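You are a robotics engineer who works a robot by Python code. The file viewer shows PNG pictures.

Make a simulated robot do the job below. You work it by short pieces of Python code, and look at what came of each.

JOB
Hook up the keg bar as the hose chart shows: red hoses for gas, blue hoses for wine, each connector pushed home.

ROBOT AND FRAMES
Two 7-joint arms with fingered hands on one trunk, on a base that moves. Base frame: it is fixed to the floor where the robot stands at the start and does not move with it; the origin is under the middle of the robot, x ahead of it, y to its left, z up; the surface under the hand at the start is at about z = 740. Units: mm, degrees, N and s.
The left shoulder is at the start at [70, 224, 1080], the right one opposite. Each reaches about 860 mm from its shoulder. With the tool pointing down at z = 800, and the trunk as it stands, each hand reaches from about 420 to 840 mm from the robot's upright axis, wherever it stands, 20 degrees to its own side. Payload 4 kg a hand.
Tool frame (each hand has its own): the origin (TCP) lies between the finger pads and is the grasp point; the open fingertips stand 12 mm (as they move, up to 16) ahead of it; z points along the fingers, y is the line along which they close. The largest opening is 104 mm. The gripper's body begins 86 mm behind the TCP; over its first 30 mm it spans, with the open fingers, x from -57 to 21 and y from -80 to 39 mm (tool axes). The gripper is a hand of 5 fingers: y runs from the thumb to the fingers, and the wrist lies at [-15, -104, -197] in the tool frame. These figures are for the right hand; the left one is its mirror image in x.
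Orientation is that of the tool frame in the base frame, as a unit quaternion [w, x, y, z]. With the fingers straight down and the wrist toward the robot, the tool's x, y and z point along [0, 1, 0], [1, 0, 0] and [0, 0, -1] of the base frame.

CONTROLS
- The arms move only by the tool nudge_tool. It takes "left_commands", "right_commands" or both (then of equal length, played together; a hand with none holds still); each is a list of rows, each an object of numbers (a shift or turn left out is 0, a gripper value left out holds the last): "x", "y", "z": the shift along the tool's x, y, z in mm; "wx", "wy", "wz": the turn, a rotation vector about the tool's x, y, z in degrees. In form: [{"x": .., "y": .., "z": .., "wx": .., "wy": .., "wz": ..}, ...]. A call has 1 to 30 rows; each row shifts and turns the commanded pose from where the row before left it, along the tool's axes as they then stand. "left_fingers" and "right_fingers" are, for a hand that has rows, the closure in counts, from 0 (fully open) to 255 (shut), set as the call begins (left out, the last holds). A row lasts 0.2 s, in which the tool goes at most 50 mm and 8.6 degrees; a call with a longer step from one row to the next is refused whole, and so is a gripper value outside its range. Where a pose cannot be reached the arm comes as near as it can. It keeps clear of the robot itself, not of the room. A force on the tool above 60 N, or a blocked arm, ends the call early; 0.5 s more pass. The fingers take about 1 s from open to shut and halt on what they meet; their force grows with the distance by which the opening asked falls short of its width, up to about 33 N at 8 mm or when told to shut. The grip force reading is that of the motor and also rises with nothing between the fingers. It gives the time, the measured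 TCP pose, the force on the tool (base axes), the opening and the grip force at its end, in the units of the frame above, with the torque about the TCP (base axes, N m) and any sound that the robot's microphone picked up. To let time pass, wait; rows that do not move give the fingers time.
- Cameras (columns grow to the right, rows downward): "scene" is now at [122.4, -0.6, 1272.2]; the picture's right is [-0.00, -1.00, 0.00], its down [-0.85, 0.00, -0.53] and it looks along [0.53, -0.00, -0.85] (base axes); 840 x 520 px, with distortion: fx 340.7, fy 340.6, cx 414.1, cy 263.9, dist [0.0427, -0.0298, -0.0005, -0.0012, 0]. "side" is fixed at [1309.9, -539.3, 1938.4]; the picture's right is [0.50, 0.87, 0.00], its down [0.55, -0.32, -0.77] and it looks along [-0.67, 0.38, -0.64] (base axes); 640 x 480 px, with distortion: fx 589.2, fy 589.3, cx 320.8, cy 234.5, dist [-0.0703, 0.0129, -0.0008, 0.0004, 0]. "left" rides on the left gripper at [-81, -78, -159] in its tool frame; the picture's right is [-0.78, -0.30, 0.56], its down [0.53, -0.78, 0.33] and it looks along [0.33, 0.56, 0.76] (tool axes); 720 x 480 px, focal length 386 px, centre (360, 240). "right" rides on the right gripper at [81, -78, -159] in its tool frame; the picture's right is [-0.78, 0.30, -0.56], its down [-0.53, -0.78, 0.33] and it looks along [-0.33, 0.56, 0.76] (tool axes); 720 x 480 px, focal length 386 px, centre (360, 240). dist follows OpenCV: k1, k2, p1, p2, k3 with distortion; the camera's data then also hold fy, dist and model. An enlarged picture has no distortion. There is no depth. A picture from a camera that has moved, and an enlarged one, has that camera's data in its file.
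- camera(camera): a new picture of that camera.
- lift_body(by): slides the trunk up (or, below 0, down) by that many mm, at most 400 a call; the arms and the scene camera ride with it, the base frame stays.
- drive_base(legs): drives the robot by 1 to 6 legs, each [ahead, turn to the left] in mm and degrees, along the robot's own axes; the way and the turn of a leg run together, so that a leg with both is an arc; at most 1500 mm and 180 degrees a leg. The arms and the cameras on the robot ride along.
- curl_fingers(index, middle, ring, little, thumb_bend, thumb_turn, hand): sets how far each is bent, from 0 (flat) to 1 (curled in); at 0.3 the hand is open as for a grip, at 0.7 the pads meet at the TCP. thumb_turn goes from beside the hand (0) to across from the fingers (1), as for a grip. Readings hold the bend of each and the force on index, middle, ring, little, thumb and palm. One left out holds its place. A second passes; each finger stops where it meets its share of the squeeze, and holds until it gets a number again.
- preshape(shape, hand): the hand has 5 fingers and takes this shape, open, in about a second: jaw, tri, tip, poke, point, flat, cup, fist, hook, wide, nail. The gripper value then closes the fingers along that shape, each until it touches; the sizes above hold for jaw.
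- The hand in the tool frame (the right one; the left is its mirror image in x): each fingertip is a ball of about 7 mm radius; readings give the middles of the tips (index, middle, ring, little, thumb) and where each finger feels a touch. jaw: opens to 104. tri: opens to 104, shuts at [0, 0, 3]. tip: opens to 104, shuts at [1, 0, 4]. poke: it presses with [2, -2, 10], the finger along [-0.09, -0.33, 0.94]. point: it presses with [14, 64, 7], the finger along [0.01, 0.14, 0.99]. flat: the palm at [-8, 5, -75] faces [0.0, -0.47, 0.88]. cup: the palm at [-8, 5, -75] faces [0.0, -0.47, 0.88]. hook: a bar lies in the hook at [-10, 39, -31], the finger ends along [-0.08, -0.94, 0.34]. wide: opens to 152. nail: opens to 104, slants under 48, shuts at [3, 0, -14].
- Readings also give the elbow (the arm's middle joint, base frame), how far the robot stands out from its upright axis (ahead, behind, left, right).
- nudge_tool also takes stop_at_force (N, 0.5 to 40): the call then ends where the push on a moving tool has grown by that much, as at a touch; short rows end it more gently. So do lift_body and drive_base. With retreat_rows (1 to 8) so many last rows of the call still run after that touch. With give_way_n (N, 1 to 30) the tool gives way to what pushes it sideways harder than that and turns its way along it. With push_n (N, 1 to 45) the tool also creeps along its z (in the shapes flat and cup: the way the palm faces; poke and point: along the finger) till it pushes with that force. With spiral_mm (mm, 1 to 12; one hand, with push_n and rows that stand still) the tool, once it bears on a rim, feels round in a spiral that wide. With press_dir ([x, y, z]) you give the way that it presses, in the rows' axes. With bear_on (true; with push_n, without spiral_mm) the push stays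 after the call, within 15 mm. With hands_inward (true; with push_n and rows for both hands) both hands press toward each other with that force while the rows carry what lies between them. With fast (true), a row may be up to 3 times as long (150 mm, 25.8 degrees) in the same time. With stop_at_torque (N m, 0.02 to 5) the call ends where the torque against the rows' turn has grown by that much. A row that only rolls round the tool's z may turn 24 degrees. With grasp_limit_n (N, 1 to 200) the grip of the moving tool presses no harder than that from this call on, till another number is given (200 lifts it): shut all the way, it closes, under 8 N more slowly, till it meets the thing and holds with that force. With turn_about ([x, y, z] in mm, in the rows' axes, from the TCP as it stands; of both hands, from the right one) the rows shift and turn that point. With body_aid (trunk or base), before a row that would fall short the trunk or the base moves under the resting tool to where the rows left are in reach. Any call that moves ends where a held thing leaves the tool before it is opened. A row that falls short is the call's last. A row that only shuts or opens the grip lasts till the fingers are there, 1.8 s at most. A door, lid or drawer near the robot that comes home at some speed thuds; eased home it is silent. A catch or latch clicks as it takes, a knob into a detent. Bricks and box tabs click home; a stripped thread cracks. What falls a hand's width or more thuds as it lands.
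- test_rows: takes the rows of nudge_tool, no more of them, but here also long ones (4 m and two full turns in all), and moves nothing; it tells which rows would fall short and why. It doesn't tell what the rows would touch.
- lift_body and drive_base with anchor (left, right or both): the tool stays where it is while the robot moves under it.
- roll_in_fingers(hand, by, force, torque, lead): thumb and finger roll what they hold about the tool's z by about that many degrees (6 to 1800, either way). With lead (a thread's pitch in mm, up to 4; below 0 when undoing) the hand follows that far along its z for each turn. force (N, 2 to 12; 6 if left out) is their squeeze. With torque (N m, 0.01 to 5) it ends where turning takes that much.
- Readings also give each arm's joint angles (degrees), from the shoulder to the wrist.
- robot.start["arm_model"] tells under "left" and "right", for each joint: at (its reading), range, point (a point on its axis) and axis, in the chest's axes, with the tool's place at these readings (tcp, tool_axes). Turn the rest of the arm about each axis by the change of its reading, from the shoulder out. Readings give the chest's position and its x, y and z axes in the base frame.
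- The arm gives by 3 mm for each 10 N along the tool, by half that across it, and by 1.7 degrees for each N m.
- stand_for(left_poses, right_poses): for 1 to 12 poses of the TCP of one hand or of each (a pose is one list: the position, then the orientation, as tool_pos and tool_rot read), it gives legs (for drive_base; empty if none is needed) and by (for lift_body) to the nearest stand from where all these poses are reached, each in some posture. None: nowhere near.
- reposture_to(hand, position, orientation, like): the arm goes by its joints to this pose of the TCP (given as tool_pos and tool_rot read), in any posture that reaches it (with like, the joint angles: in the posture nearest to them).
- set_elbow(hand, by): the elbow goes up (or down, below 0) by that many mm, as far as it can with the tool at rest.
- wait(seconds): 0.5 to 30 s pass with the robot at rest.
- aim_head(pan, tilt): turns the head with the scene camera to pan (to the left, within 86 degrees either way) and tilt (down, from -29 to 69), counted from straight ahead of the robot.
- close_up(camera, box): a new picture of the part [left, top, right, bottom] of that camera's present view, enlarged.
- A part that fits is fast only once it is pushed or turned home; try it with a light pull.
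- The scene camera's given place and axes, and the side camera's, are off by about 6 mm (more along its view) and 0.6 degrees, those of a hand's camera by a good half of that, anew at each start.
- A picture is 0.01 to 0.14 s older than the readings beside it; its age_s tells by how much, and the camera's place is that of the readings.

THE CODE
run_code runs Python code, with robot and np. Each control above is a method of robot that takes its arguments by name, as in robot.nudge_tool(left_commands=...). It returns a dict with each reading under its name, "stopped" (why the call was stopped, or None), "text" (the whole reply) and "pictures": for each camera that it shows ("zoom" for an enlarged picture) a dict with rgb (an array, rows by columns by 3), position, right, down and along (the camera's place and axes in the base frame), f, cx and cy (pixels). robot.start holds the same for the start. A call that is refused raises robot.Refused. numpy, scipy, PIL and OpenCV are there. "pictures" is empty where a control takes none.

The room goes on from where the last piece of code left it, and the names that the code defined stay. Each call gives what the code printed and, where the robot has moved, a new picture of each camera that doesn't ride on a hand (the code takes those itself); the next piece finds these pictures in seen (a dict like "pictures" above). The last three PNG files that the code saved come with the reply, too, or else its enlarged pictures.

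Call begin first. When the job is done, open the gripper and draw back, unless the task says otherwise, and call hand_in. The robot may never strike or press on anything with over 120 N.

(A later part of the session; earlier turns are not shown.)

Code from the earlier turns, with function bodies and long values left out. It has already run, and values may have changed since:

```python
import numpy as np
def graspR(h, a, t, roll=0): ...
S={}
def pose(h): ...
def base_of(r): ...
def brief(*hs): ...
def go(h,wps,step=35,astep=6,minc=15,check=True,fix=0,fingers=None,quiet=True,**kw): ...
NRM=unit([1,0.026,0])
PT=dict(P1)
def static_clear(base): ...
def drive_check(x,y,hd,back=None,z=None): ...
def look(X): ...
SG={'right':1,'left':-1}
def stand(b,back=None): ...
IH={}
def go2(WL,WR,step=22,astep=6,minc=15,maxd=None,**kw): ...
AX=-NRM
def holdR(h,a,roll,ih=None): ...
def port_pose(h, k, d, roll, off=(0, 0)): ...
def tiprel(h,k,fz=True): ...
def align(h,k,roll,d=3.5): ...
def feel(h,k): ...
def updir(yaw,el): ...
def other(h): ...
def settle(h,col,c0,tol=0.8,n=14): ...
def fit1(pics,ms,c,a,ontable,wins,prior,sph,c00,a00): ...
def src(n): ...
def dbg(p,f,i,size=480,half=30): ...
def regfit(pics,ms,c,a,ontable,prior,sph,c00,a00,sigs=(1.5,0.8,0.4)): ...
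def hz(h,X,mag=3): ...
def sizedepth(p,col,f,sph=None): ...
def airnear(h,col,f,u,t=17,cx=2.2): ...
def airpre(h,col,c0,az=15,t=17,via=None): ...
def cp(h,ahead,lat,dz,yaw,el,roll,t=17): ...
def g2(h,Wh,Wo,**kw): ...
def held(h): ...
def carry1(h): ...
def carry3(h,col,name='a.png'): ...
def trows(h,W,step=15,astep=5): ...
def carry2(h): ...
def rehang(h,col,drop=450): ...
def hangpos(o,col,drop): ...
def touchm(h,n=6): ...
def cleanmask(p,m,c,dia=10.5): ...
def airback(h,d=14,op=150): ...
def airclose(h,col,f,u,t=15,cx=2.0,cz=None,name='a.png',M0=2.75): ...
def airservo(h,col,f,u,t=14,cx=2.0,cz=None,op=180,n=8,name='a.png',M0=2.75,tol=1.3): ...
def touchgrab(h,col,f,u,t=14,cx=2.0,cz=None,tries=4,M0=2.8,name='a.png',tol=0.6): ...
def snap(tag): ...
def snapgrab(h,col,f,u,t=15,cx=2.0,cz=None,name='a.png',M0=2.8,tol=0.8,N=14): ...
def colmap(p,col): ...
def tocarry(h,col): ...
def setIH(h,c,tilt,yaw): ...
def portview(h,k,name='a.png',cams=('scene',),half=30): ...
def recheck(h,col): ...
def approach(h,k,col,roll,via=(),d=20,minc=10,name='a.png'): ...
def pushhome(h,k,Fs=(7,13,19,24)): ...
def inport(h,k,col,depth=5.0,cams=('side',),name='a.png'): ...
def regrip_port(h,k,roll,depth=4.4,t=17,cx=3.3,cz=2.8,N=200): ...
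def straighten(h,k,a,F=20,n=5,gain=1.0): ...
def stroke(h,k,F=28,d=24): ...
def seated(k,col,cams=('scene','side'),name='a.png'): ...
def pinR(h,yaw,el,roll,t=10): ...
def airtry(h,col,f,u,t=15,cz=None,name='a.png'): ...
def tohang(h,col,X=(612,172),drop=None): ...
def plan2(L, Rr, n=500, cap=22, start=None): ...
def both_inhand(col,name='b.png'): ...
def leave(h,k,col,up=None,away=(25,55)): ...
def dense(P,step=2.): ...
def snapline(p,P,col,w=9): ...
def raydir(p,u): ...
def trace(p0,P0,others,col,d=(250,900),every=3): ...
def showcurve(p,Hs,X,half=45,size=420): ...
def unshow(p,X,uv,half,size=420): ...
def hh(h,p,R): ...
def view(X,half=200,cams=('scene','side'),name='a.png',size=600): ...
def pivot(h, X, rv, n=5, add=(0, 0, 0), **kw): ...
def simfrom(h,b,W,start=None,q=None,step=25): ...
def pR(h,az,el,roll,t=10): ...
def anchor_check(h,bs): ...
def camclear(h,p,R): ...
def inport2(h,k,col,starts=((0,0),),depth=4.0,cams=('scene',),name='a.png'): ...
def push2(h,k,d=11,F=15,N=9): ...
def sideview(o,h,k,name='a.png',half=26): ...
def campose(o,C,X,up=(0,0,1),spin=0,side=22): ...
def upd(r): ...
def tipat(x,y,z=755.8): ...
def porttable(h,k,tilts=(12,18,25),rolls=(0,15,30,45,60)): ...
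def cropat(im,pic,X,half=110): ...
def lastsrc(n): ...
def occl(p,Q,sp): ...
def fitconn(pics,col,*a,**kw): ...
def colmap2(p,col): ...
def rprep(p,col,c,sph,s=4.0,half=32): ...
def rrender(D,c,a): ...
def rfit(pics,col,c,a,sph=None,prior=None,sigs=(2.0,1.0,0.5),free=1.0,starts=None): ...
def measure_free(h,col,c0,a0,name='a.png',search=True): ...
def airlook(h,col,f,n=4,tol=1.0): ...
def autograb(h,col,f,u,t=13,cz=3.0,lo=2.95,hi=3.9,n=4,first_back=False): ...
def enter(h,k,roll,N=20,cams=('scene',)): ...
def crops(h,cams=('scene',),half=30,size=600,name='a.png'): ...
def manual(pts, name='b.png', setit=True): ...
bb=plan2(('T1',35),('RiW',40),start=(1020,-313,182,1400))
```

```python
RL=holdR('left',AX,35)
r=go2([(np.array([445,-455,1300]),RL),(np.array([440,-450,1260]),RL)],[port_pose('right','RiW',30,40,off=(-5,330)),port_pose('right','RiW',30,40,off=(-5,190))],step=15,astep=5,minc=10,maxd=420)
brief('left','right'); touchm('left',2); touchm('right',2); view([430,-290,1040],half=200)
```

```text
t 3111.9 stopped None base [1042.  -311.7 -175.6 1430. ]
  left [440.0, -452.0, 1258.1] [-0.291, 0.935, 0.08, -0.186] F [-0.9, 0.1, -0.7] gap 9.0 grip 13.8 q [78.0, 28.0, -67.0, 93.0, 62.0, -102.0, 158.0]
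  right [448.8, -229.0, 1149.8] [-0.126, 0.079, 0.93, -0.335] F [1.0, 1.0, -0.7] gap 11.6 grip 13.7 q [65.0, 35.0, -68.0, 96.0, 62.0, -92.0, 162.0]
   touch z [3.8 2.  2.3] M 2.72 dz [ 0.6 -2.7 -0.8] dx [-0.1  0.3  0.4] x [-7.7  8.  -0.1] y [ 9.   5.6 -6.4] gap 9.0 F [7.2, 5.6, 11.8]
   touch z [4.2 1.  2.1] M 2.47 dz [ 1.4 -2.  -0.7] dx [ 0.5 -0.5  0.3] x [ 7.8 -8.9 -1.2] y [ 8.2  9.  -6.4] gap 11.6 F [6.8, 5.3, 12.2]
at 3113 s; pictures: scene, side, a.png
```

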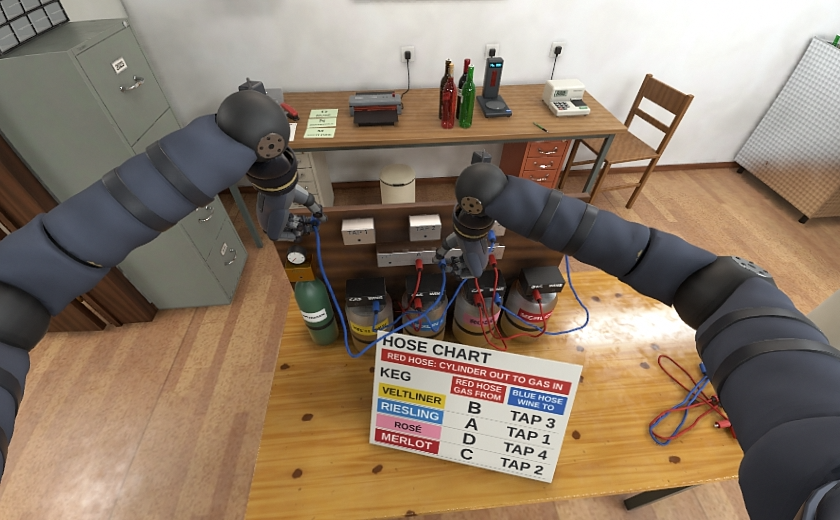

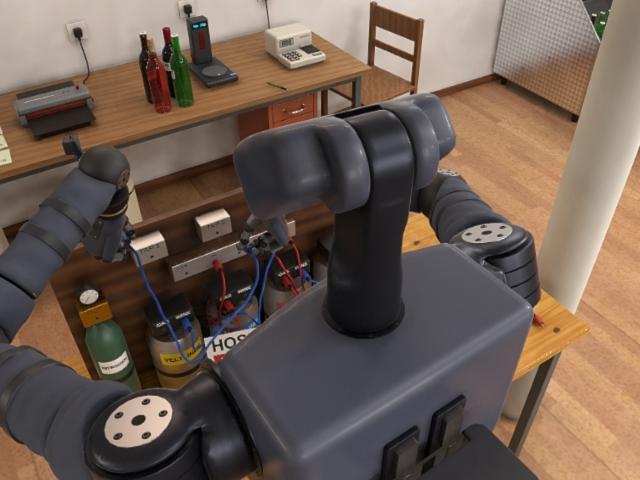

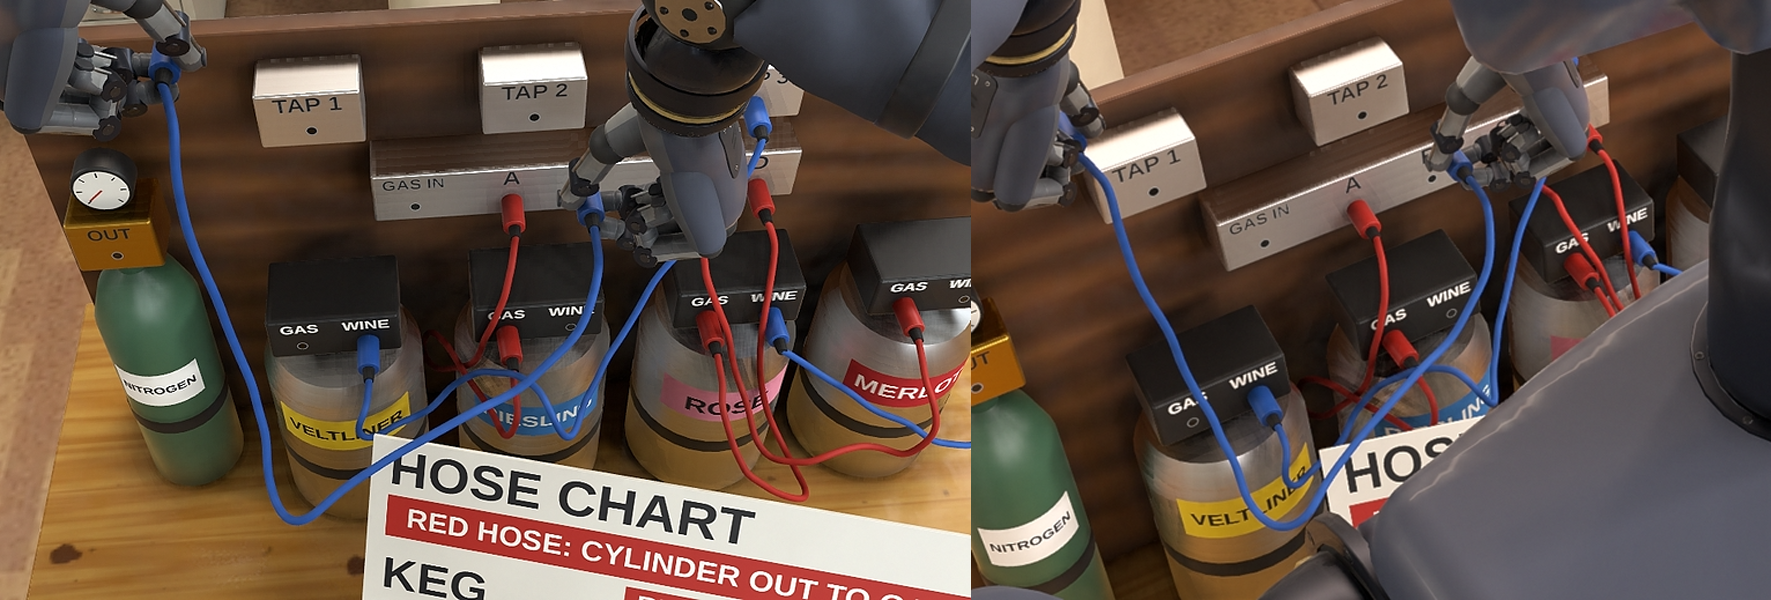

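```python
r=go2([(np.array([420,-500,1320]),RL)],[port_pose('right','RiW',18,40,off=(-5,260))],step=12,astep=5,minc=10,maxd=420)
upd(robot.wait(seconds=1.5))
brief('left','right'); touchm('left',2); touchm('right',2); view([430,-330,1080],half=200)
```

```text
t 3116.8 stopped None base [1041.1 -311.6 -175.6 1433. ]
  left [420.3, -499.4, 1320.6] [-0.29, 0.936, 0.082, -0.181] F [0.1, 1.0, -1.0] gap 9.0 grip 13.9 q [83.0, 30.0, -63.0, 87.0, 66.0, -105.0, 150.0]
  right [433.5, -227.9, 1220.3] [-0.124, 0.077, 0.931, -0.333] F [-0.3, 0.4, 0.0] gap 10.9 grip 13.6 q [72.0, 34.0, -65.0, 93.0, 67.0, -99.0, 160.0]
   touch z [3.9 2.3 2.3] M 2.85 dz [ 0.7 -2.4 -0.8] dx [-0.5  0.3  0.8] x [-8.   8.   0.4] y [ 9.2  5.8 -6.1] gap 9.0 F [7.2, 5.4, 11.7]
   touch z [3.6 1.4 2.8] M 2.60 dz [ 0.8 -1.7 -0. ] dx [ 0.1 -0.6  1.2] x [ 7.4 -9.  -0.3] y [ 7.6  9.  -5.8] gap 10.9 F [6.7, 5.2, 11.7]
at 3118 s; pictures: scene, side, a.png
```

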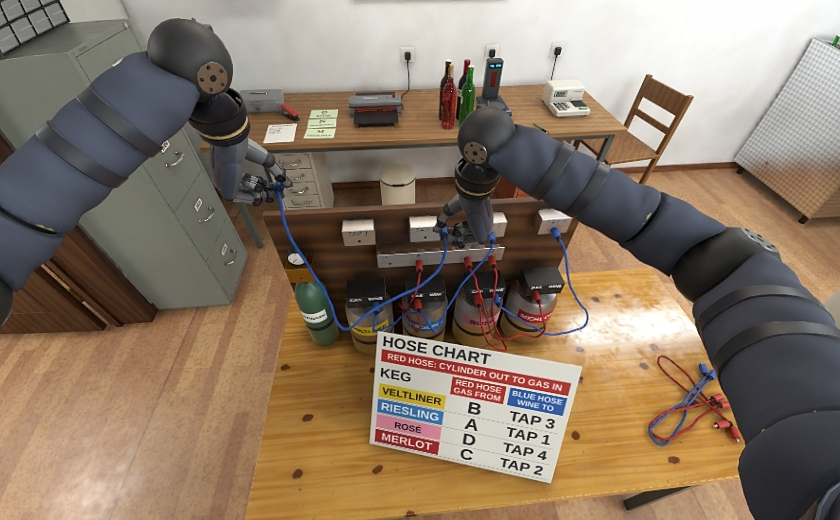

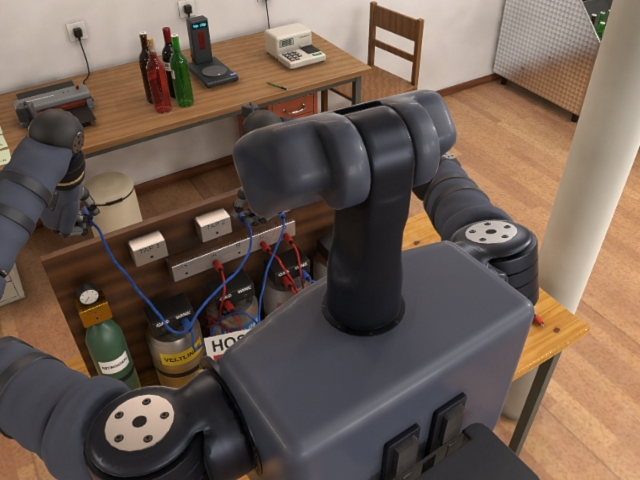

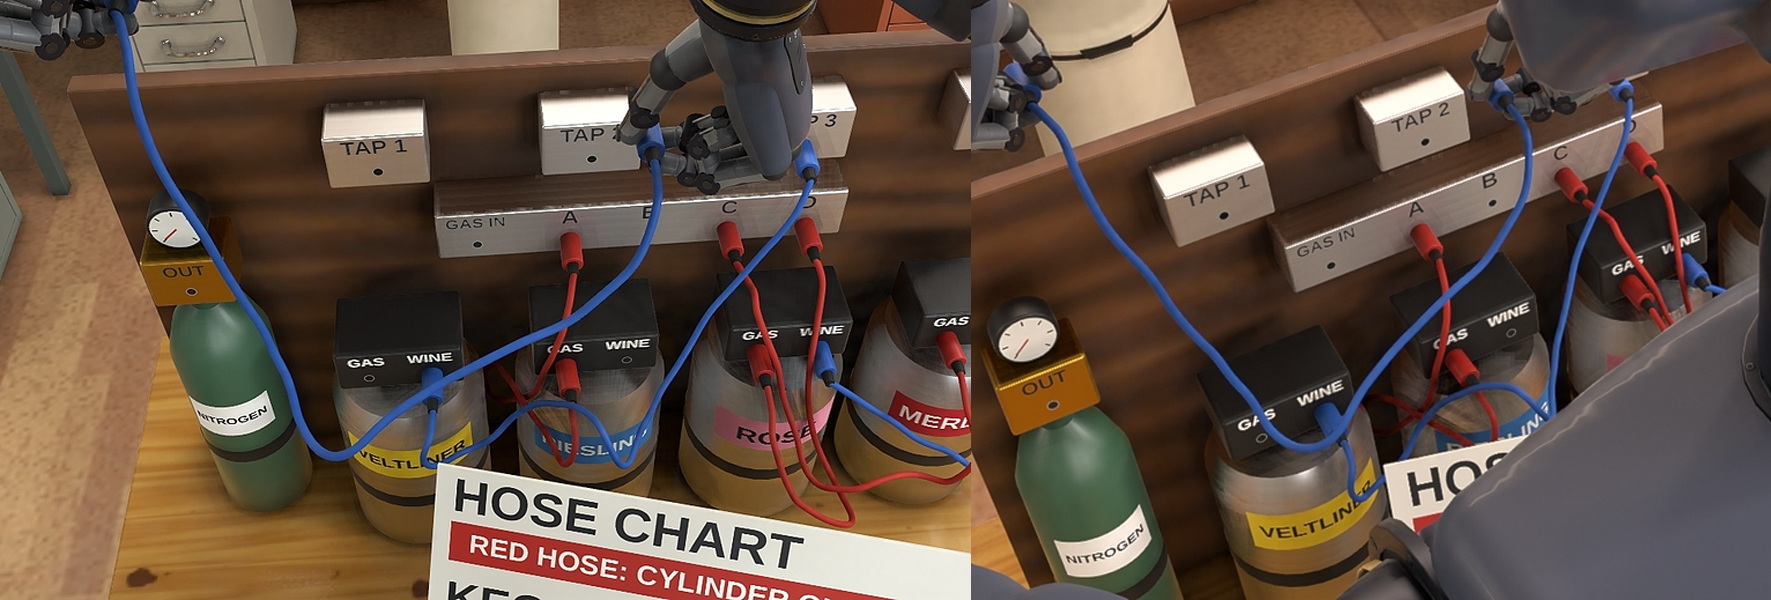

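```python
r=go2([(np.array([415,-495,1300]),RL),(np.array([415,-480,1270]),RL)],[port_pose('right','RiW',20,40,off=(-5,190)),port_pose('right','RiW',22,40,off=(-8,90))],step=12,astep=5,minc=8,maxd=440,stop_at_force=4)
brief('left','right'); touchm('left',2); touchm('right',2); view([430,-280,1020],half=170)
```

```text
t 3125.3 stopped None base [1041.  -311.6 -175.6 1433.4]
  left [414.8, -479.6, 1269.9] [-0.293, 0.935, 0.077, -0.185] F [-0.3, -0.6, -0.6] gap 6.4 grip 9.9 q [78.0, 29.0, -65.0, 87.0, 62.0, -101.0, 151.0]
  right [435.9, -230.2, 1050.8] [-0.13, 0.076, 0.931, -0.333] F [-0.3, 0.4, -0.9] gap 10.8 grip 14.1 q [58.0, 32.0, -72.0, 86.0, 54.0, -80.0, 159.0]
   touch z [3.4 0.2 2.4] M 1.98 dz [ 0.7 -4.1 -0.6] dx [ 0.1 -2.6 -0.8] x [-8.8  8.  -0.2] y [ 9.2  7.2 -6.4] gap 8.6 F [5.5, 2.8, 7.7]
   touch z [4.6 1.2 2.6] M 2.78 dz [ 0.5 -2.  -0.2] dx [-0.6 -0.3  0.6] x [ 8.2 -9.3 -0.8] y [ 9.  10.6 -5.9] gap 10.9 F [6.7, 4.9, 11.9]
at 3127 s; pictures: scene, side, a.png
```

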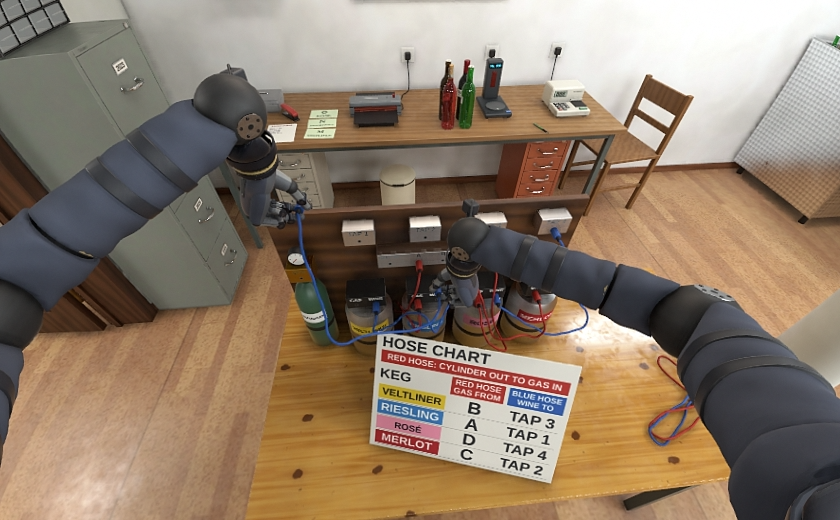

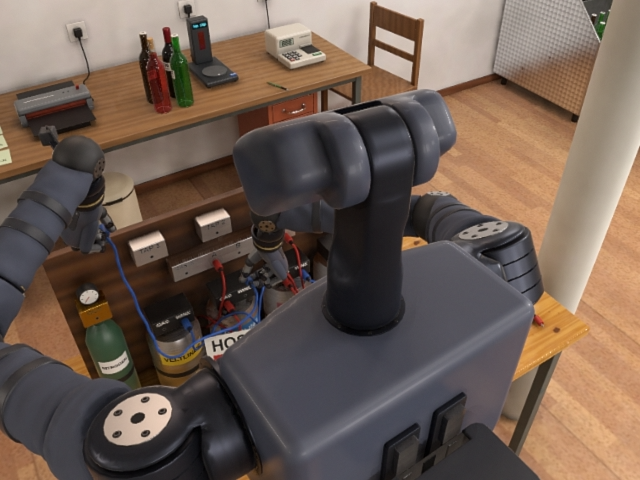

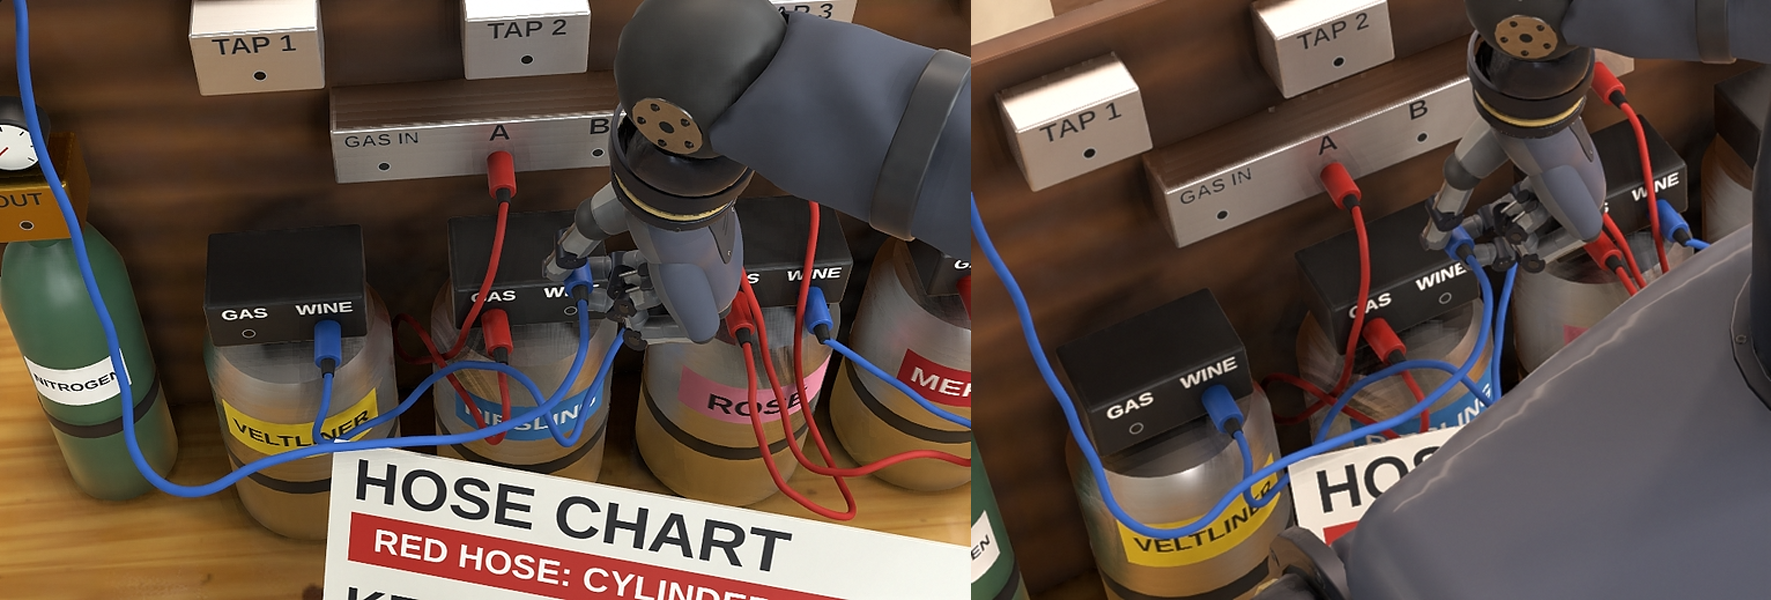

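```python
touchm('left',4); print(S['left_grip_force'],S['left_fingertips']); look(pose('left')[0]); crops('left',cams=('scene','side'))
```

```text
touch z [ 2.8 -0.   1.6] M 1.45 dz [ 0.1 -4.4 -1.7] dx [ 0.2 -2.9  0.1] x [-8.8  7.8 -0.1] y [ 9.2  7.  -6. ] gap 8.6 F [5.4, 2.9, 7.6]
9.8 [[-8.9, 11.6, 2.7], [10.7, 8.4, 4.3], [24.6, -4.0, -66.6], [36.8, -6.1, -69.7], [-0.2, -11.1, 3.3]]
at 3129 s; pictures: scene, side, a.png
```

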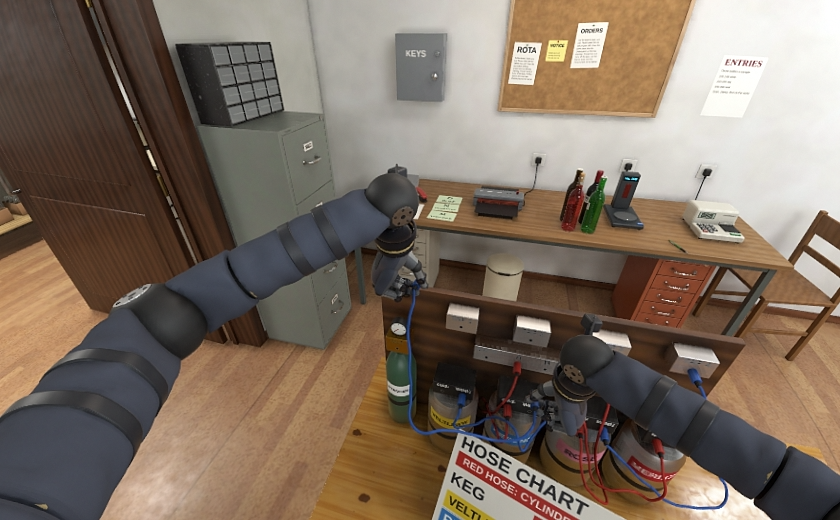

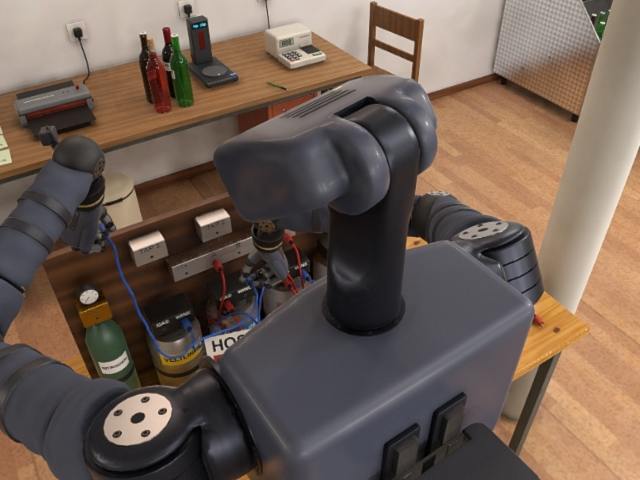

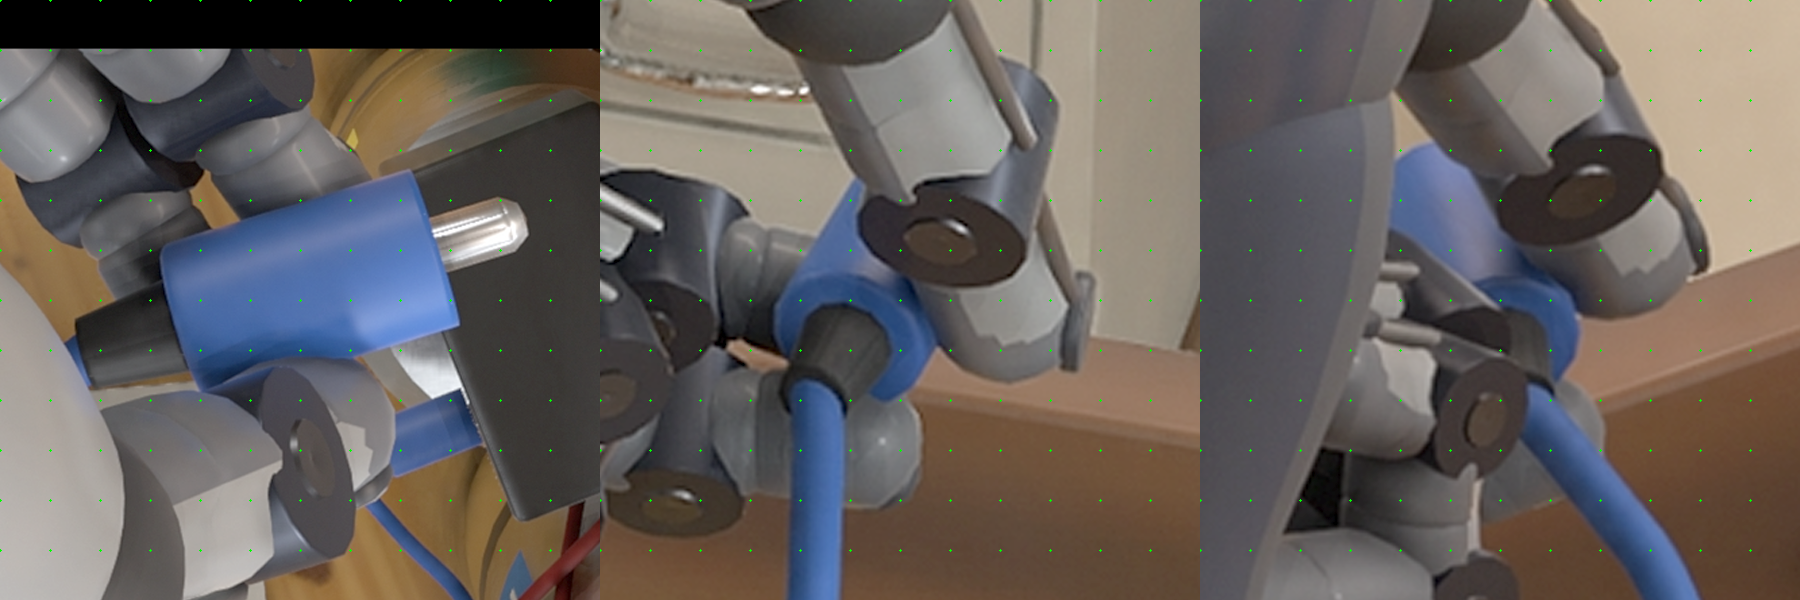

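```python
old=IH['left']
manual([(0,21.95,524,222),(0,13.25,433,248),(0,-13.25,190,321),(1,-13.25,851,338),(1,-24,818,385),(2,-13.25,1520,335)])
```

```text
left c [-6.59  0.83  1.13] tilt 33.6 yaw 1.2 tip [-24.88   1.31  13.26] res px [ -4.  -0.   7.   0.  -0.  10.   5.   0.   1.  -0. -13.   7.]
at 3129 s; pictures: b.png
```

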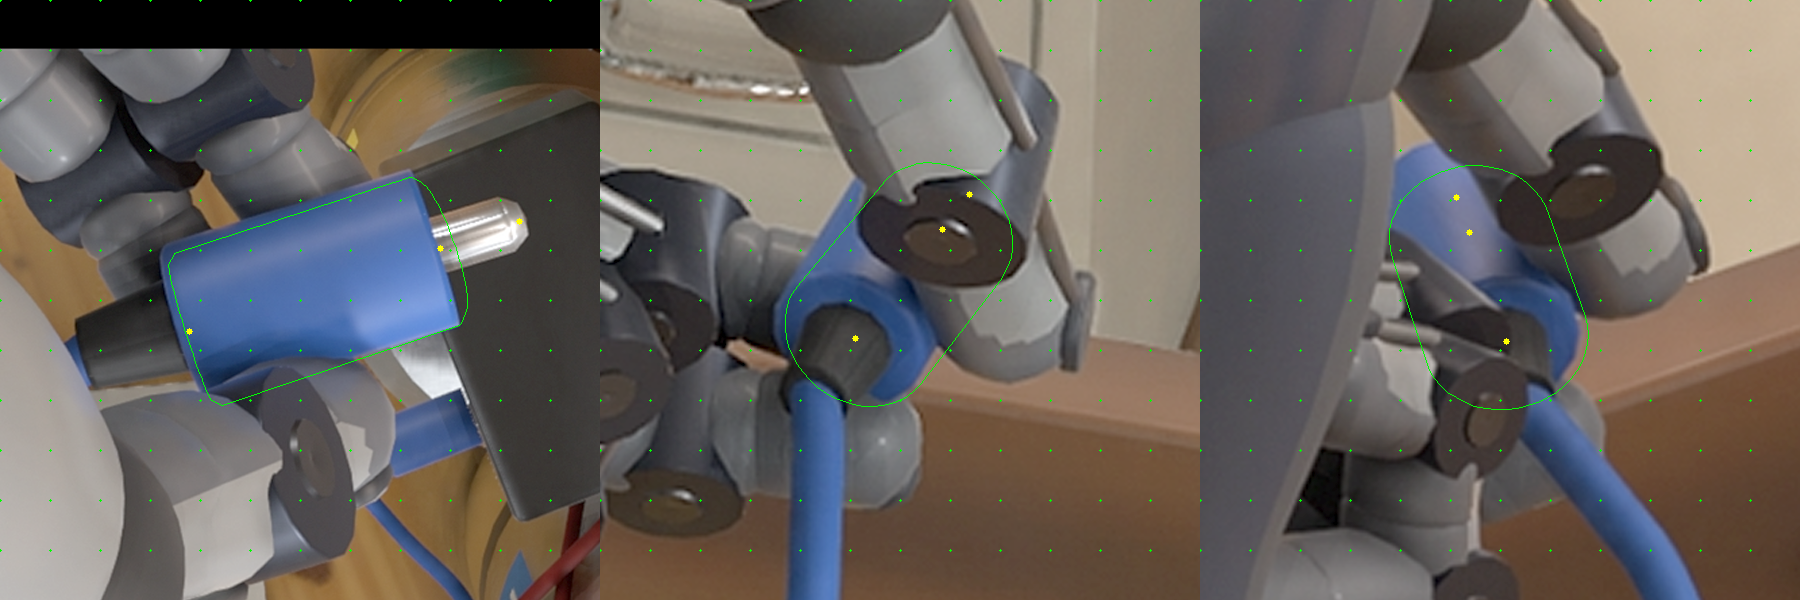

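```python
IH['left']=old
manual([(0,21.95,526,222),(0,13.25,433,248),(0,-13.25,186,321),(1,-13.25,851,338),(2,13.25,1440,212),(2,-13.25,1520,335)])
```

```text
left c [-7.1   0.14 -0.83] tilt 26.1 yaw -1.3 tip [-26.8   -0.36   8.83] res px [ -4.  -6.   6.  -3.  -1.  12.   3.   1.   9.  -5. -13.   7.]
at 3129 s; pictures: b.png
```

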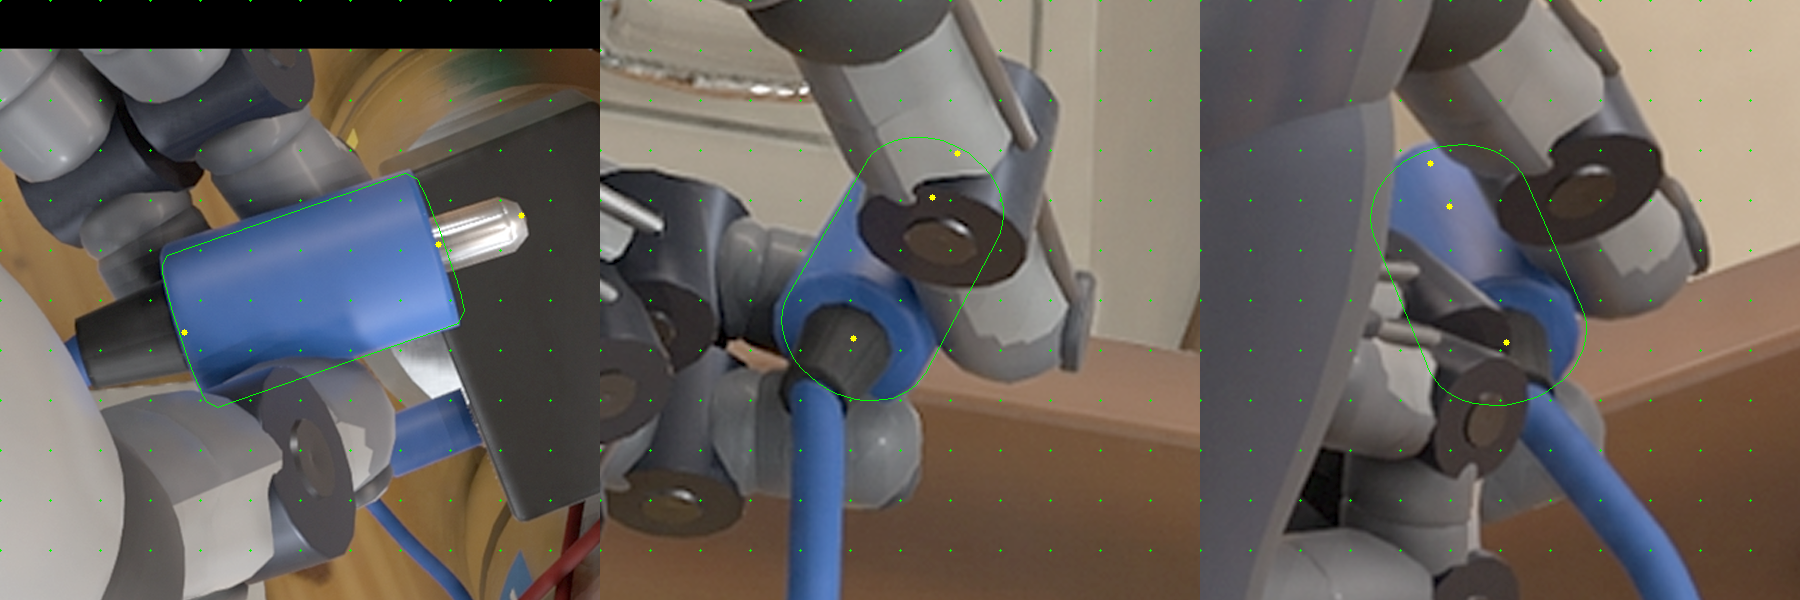

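```python
setIH('left',[-7.1,0.3,-0.8],25.5,1.0); print(IH['left'])
pL=port_pose('left','T1',25,35,off=(-55,165)); pL2=port_pose('left','T1',20,35,off=(-20,60)); pL3=port_pose('left','T1',18,35)
print(pL[0],pL3[0])
r=go2([pL,pL2],[port_pose('right','RiW',14,40,off=(-5,200)),port_pose('right','RiW',8,40,off=(15,250))],step=10,astep=4,minc=8,maxd=440)
upd(robot.wait(seconds=1)); touchm('left',2); touchm('right',2); look([400,-330,1080]); view([430,-330,1060],half=200)
```

```text
(array([-7.1,  0.3, -0.8]), array([-0.9 ,  0.02,  0.43]))
[ 392.08 -452.13 1277.67] [ 383.66 -397.33 1112.67]
   touch z [ 2.3 -0.   1.4] M 1.20 dz [-1.2 -2.6 -0.5] dx [-0.4 -1.4 -2.3] x [-9.2  7.4 -1.9] y [ 8.2  4.8 -4.9] gap 9.1 F [4.8, 2.3, 7.4]
   touch z [3.7 0.8 2.8] M 2.40 dz [-0.4 -2.  -0.8] dx [-0.   2.2  1. ] x [ 8.8 -7.4  0.2] y [ 8.6  9.7 -5.8] gap 10.6 F [6.5, 5.6, 12.2]
at 3138 s; pictures: scene, side, a.png
```

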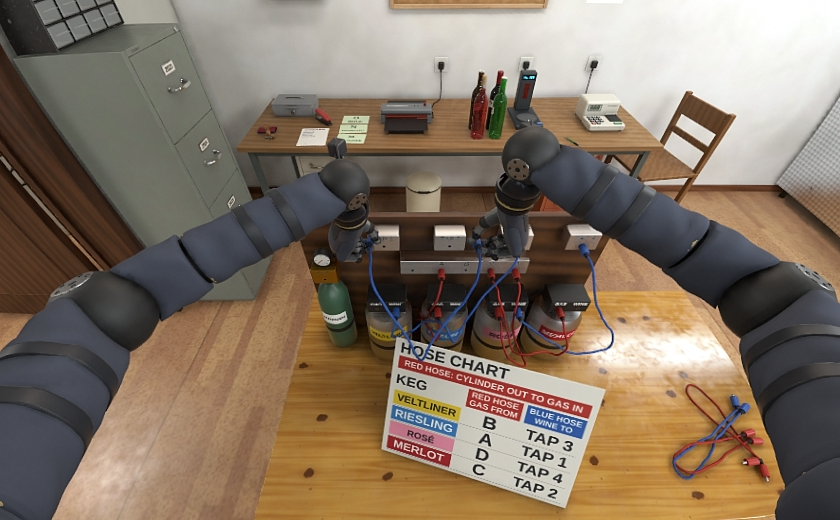

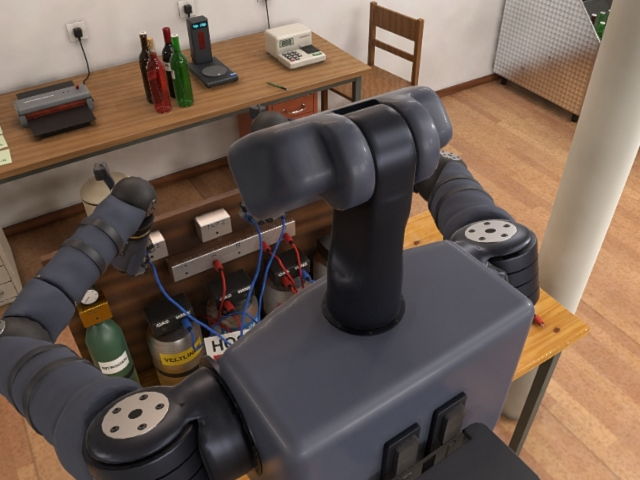

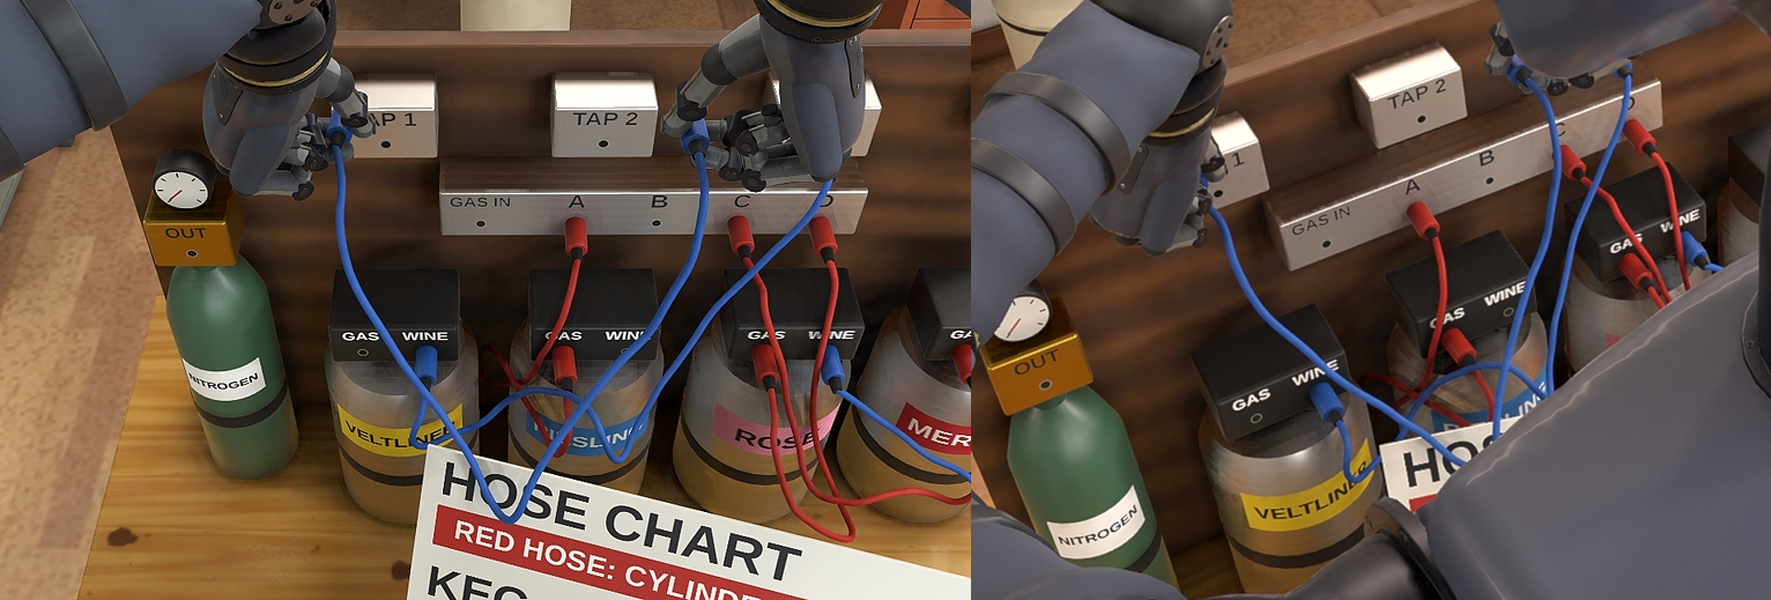

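```python
r=go('left',[pL3],step=10,astep=4,minc=6); look(PT['T1']); touchm('left',3); old=IH['left']; recheck('left','blue'); print(tiprel('left','T1')); ims=portview('left','T1',cams=('scene','side'))
```

```text
touch z [1.7 0.  1.2] M 0.97 dz [-0.9 -3.5 -0.3] dx [ 0.3 -1.9 -0. ] x [-8.   6.7 -0.9] y [ 8.2  5.1 -6. ] gap 8.1 F [5.0, 2.1, 6.7]
left c [-6.97  0.88 -0.86] tilt 26.1 yaw -7.0 tip [-26.54  -1.79   8.73] [55] (0.26, 0.062, 0.77, [])
(array([18.26,  2.82,  2.86]), array([6.89, 3.98]))
at 3142 s; pictures: scene, side, a.png
```

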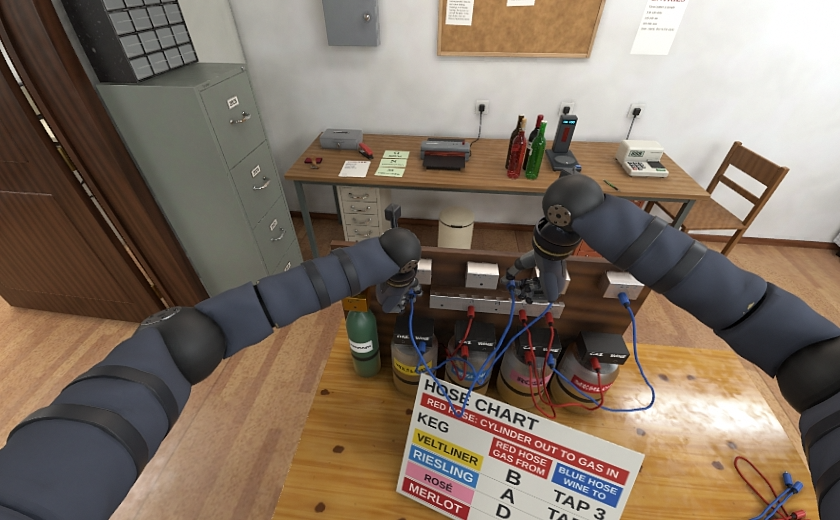

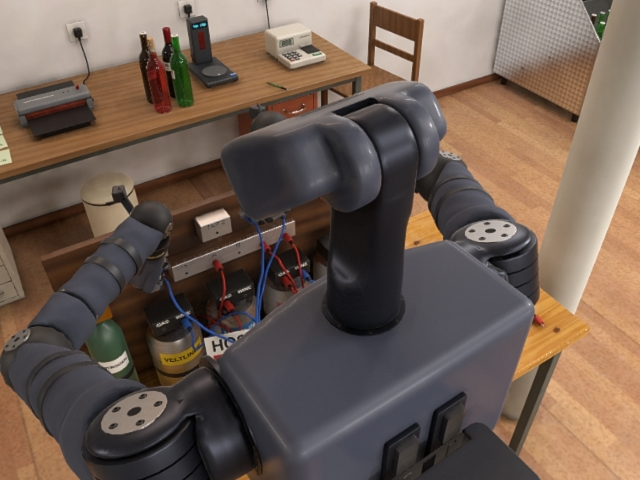

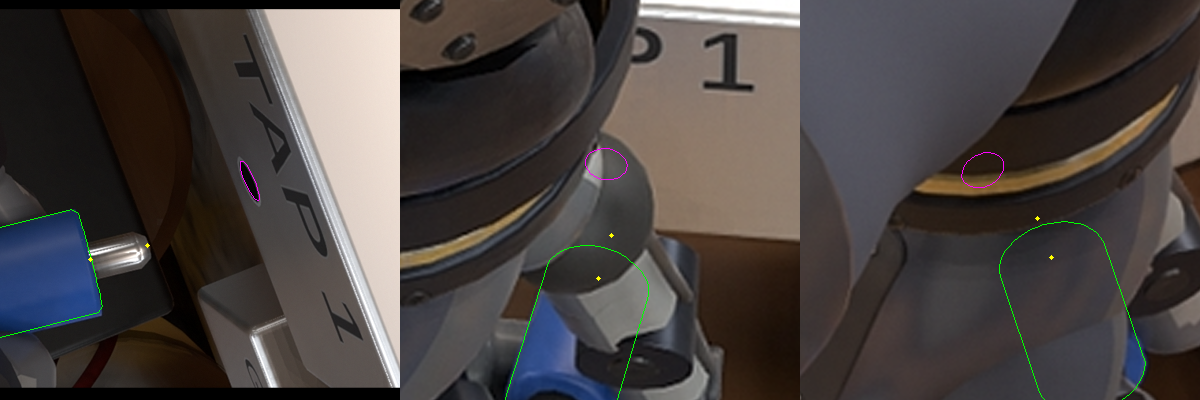

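```python
h,k='left','T1'
ok=align(h,k,35); touchm(h,1); recheck(h,'blue'); print(tiprel(h,k)); ims=portview(h,k,cams=('scene',))
```

```text
aligned [ 3.56 -0.82 -0.01]
   touch z [2.5 0.5 1. ] M 1.33 dz [-0.1 -3.  -0.5] dx [ 0.1 -1.4 -0.3] x [-8.2  7.2 -1.2] y [ 7.8  5.1 -6.1] gap 8.1 F [5.0, 2.1, 6.5]
left c [-7.03  0.92 -0.8 ] tilt 24.8 yaw -8.4 tip [-26.73  -2.29   8.32] [56] (0.18, 0.05, 0.13, [])
(array([ 3.07, -0.72,  0.1 ]), array([0.57, 2.22]))
at 3143 s; pictures: scene, side, a.png
```

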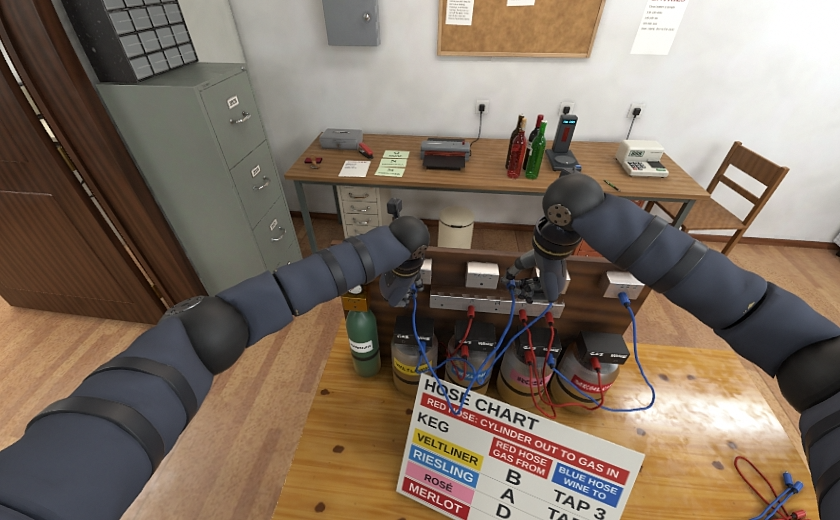

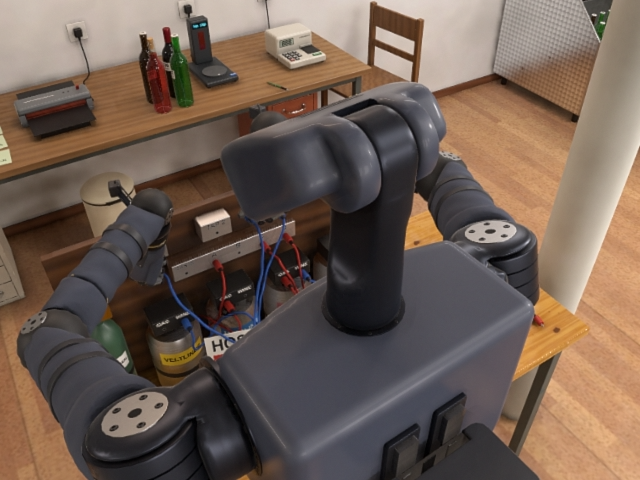

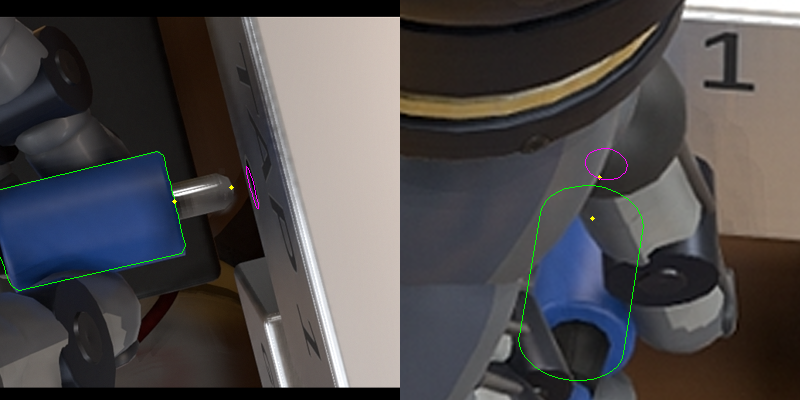

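```python
e=feel(h,k); touchm(h,2); ims=portview(h,k,cams=('scene',))
```

```text
feel [-10.82  -0.46   0.84] [0.64 2.16] [0.5, -0.2, -0.5] False
   no touch
at 3146 s; pictures: scene, side, a.png
```

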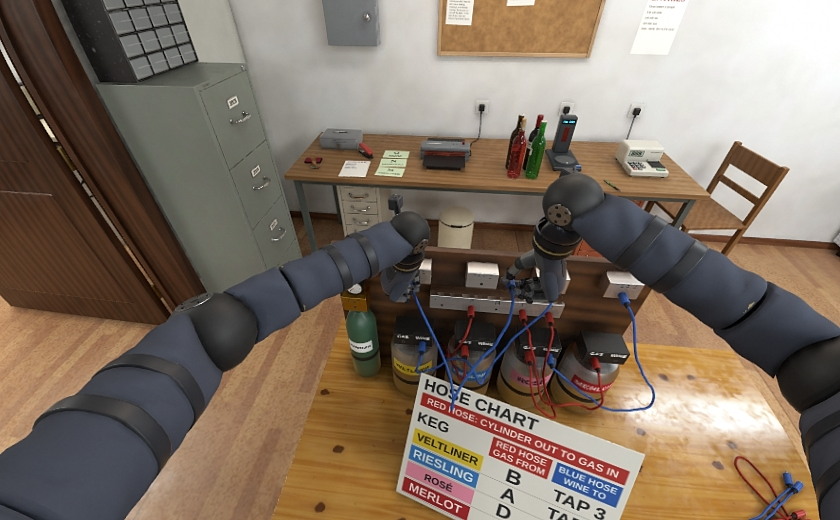

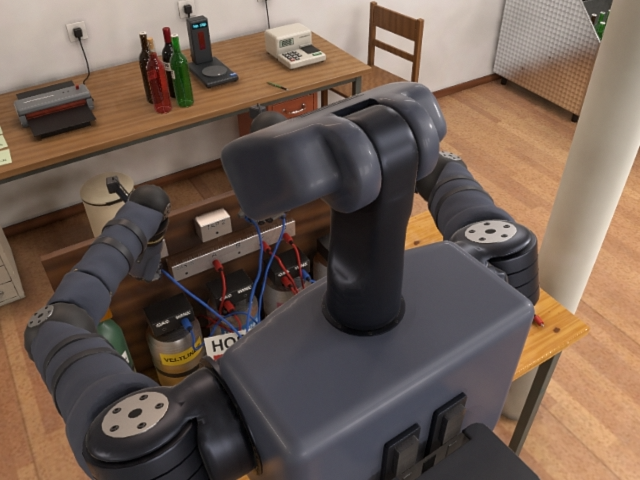

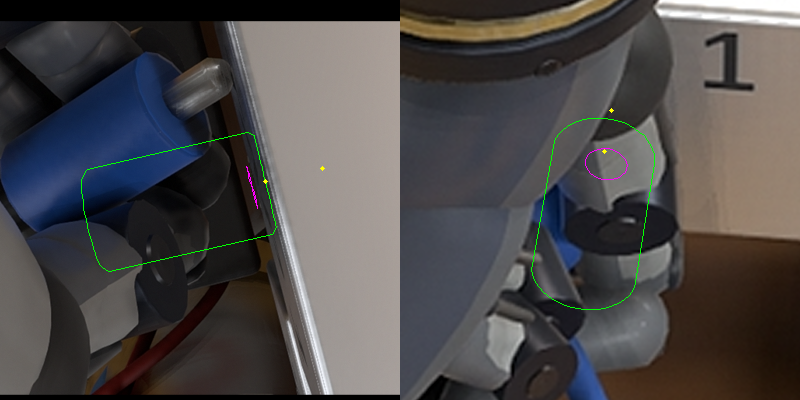

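```python
print(S['left_finger forces'],S['left_finger_gap'])
hd=base_of(S)[2]
Rtop=graspR('right',updir(hd+SG['right']*90,42),20,SG['right']*10)
pl,Rl=pose('left')
r=go('right',[(np.array([450,-220,1330]),graspR('right',updir(hd+SG['right']*20,15),17,SG['right']*35)),(np.array([470,-250,1470]),graspR('right',updir(hd+SG['right']*60,30),17,SG['right']*25))],step=12,astep=4,minc=10)
brief('right'); touchm('right',2)
r=go('left',[(pl+NRM*35,Rl),(pl+NRM*75+[0,0,40],Rl)],step=8,check=False,stop_at_force=4); brief('left')
look([450,-330,1250])
```

```text
[0.7, 0.0, 0.0, 0.0, 0.0, 0.1] 2.4
t 3151.2 stopped None base [1042.  -311.1 -175.6 1440.1]
  right [469.4, -249.7, 1472.8] [-0.214, -0.499, 0.745, -0.388] F [0.3, 0.1, -1.0] gap 10.6 grip 14.1 q [84.0, 43.0, -48.0, 101.0, 82.0, -84.0, 97.0]
   touch z [4.2 1.  3.3] M 2.85 dz [ 0.1 -1.7  0.3] dx [ 0.1  1.2 -0.8] x [ 8.9 -8.2 -0.6] y [ 8.9  8.8 -5.8] gap 10.6 F [6.4, 5.4, 11.8]
t 3155.8 stopped None base [1041.2 -311.6 -175.6 1443.1]
  left [429.3, -396.5, 1154.7] [-0.278, 0.929, 0.135, -0.204] F [-0.1, 0.0, 0.6] gap 2.4 grip 14.6 q [67.0, 18.0, -72.0, 85.0, 50.0, -95.0, 168.0]
at 3157 s; pictures: scene, side
```

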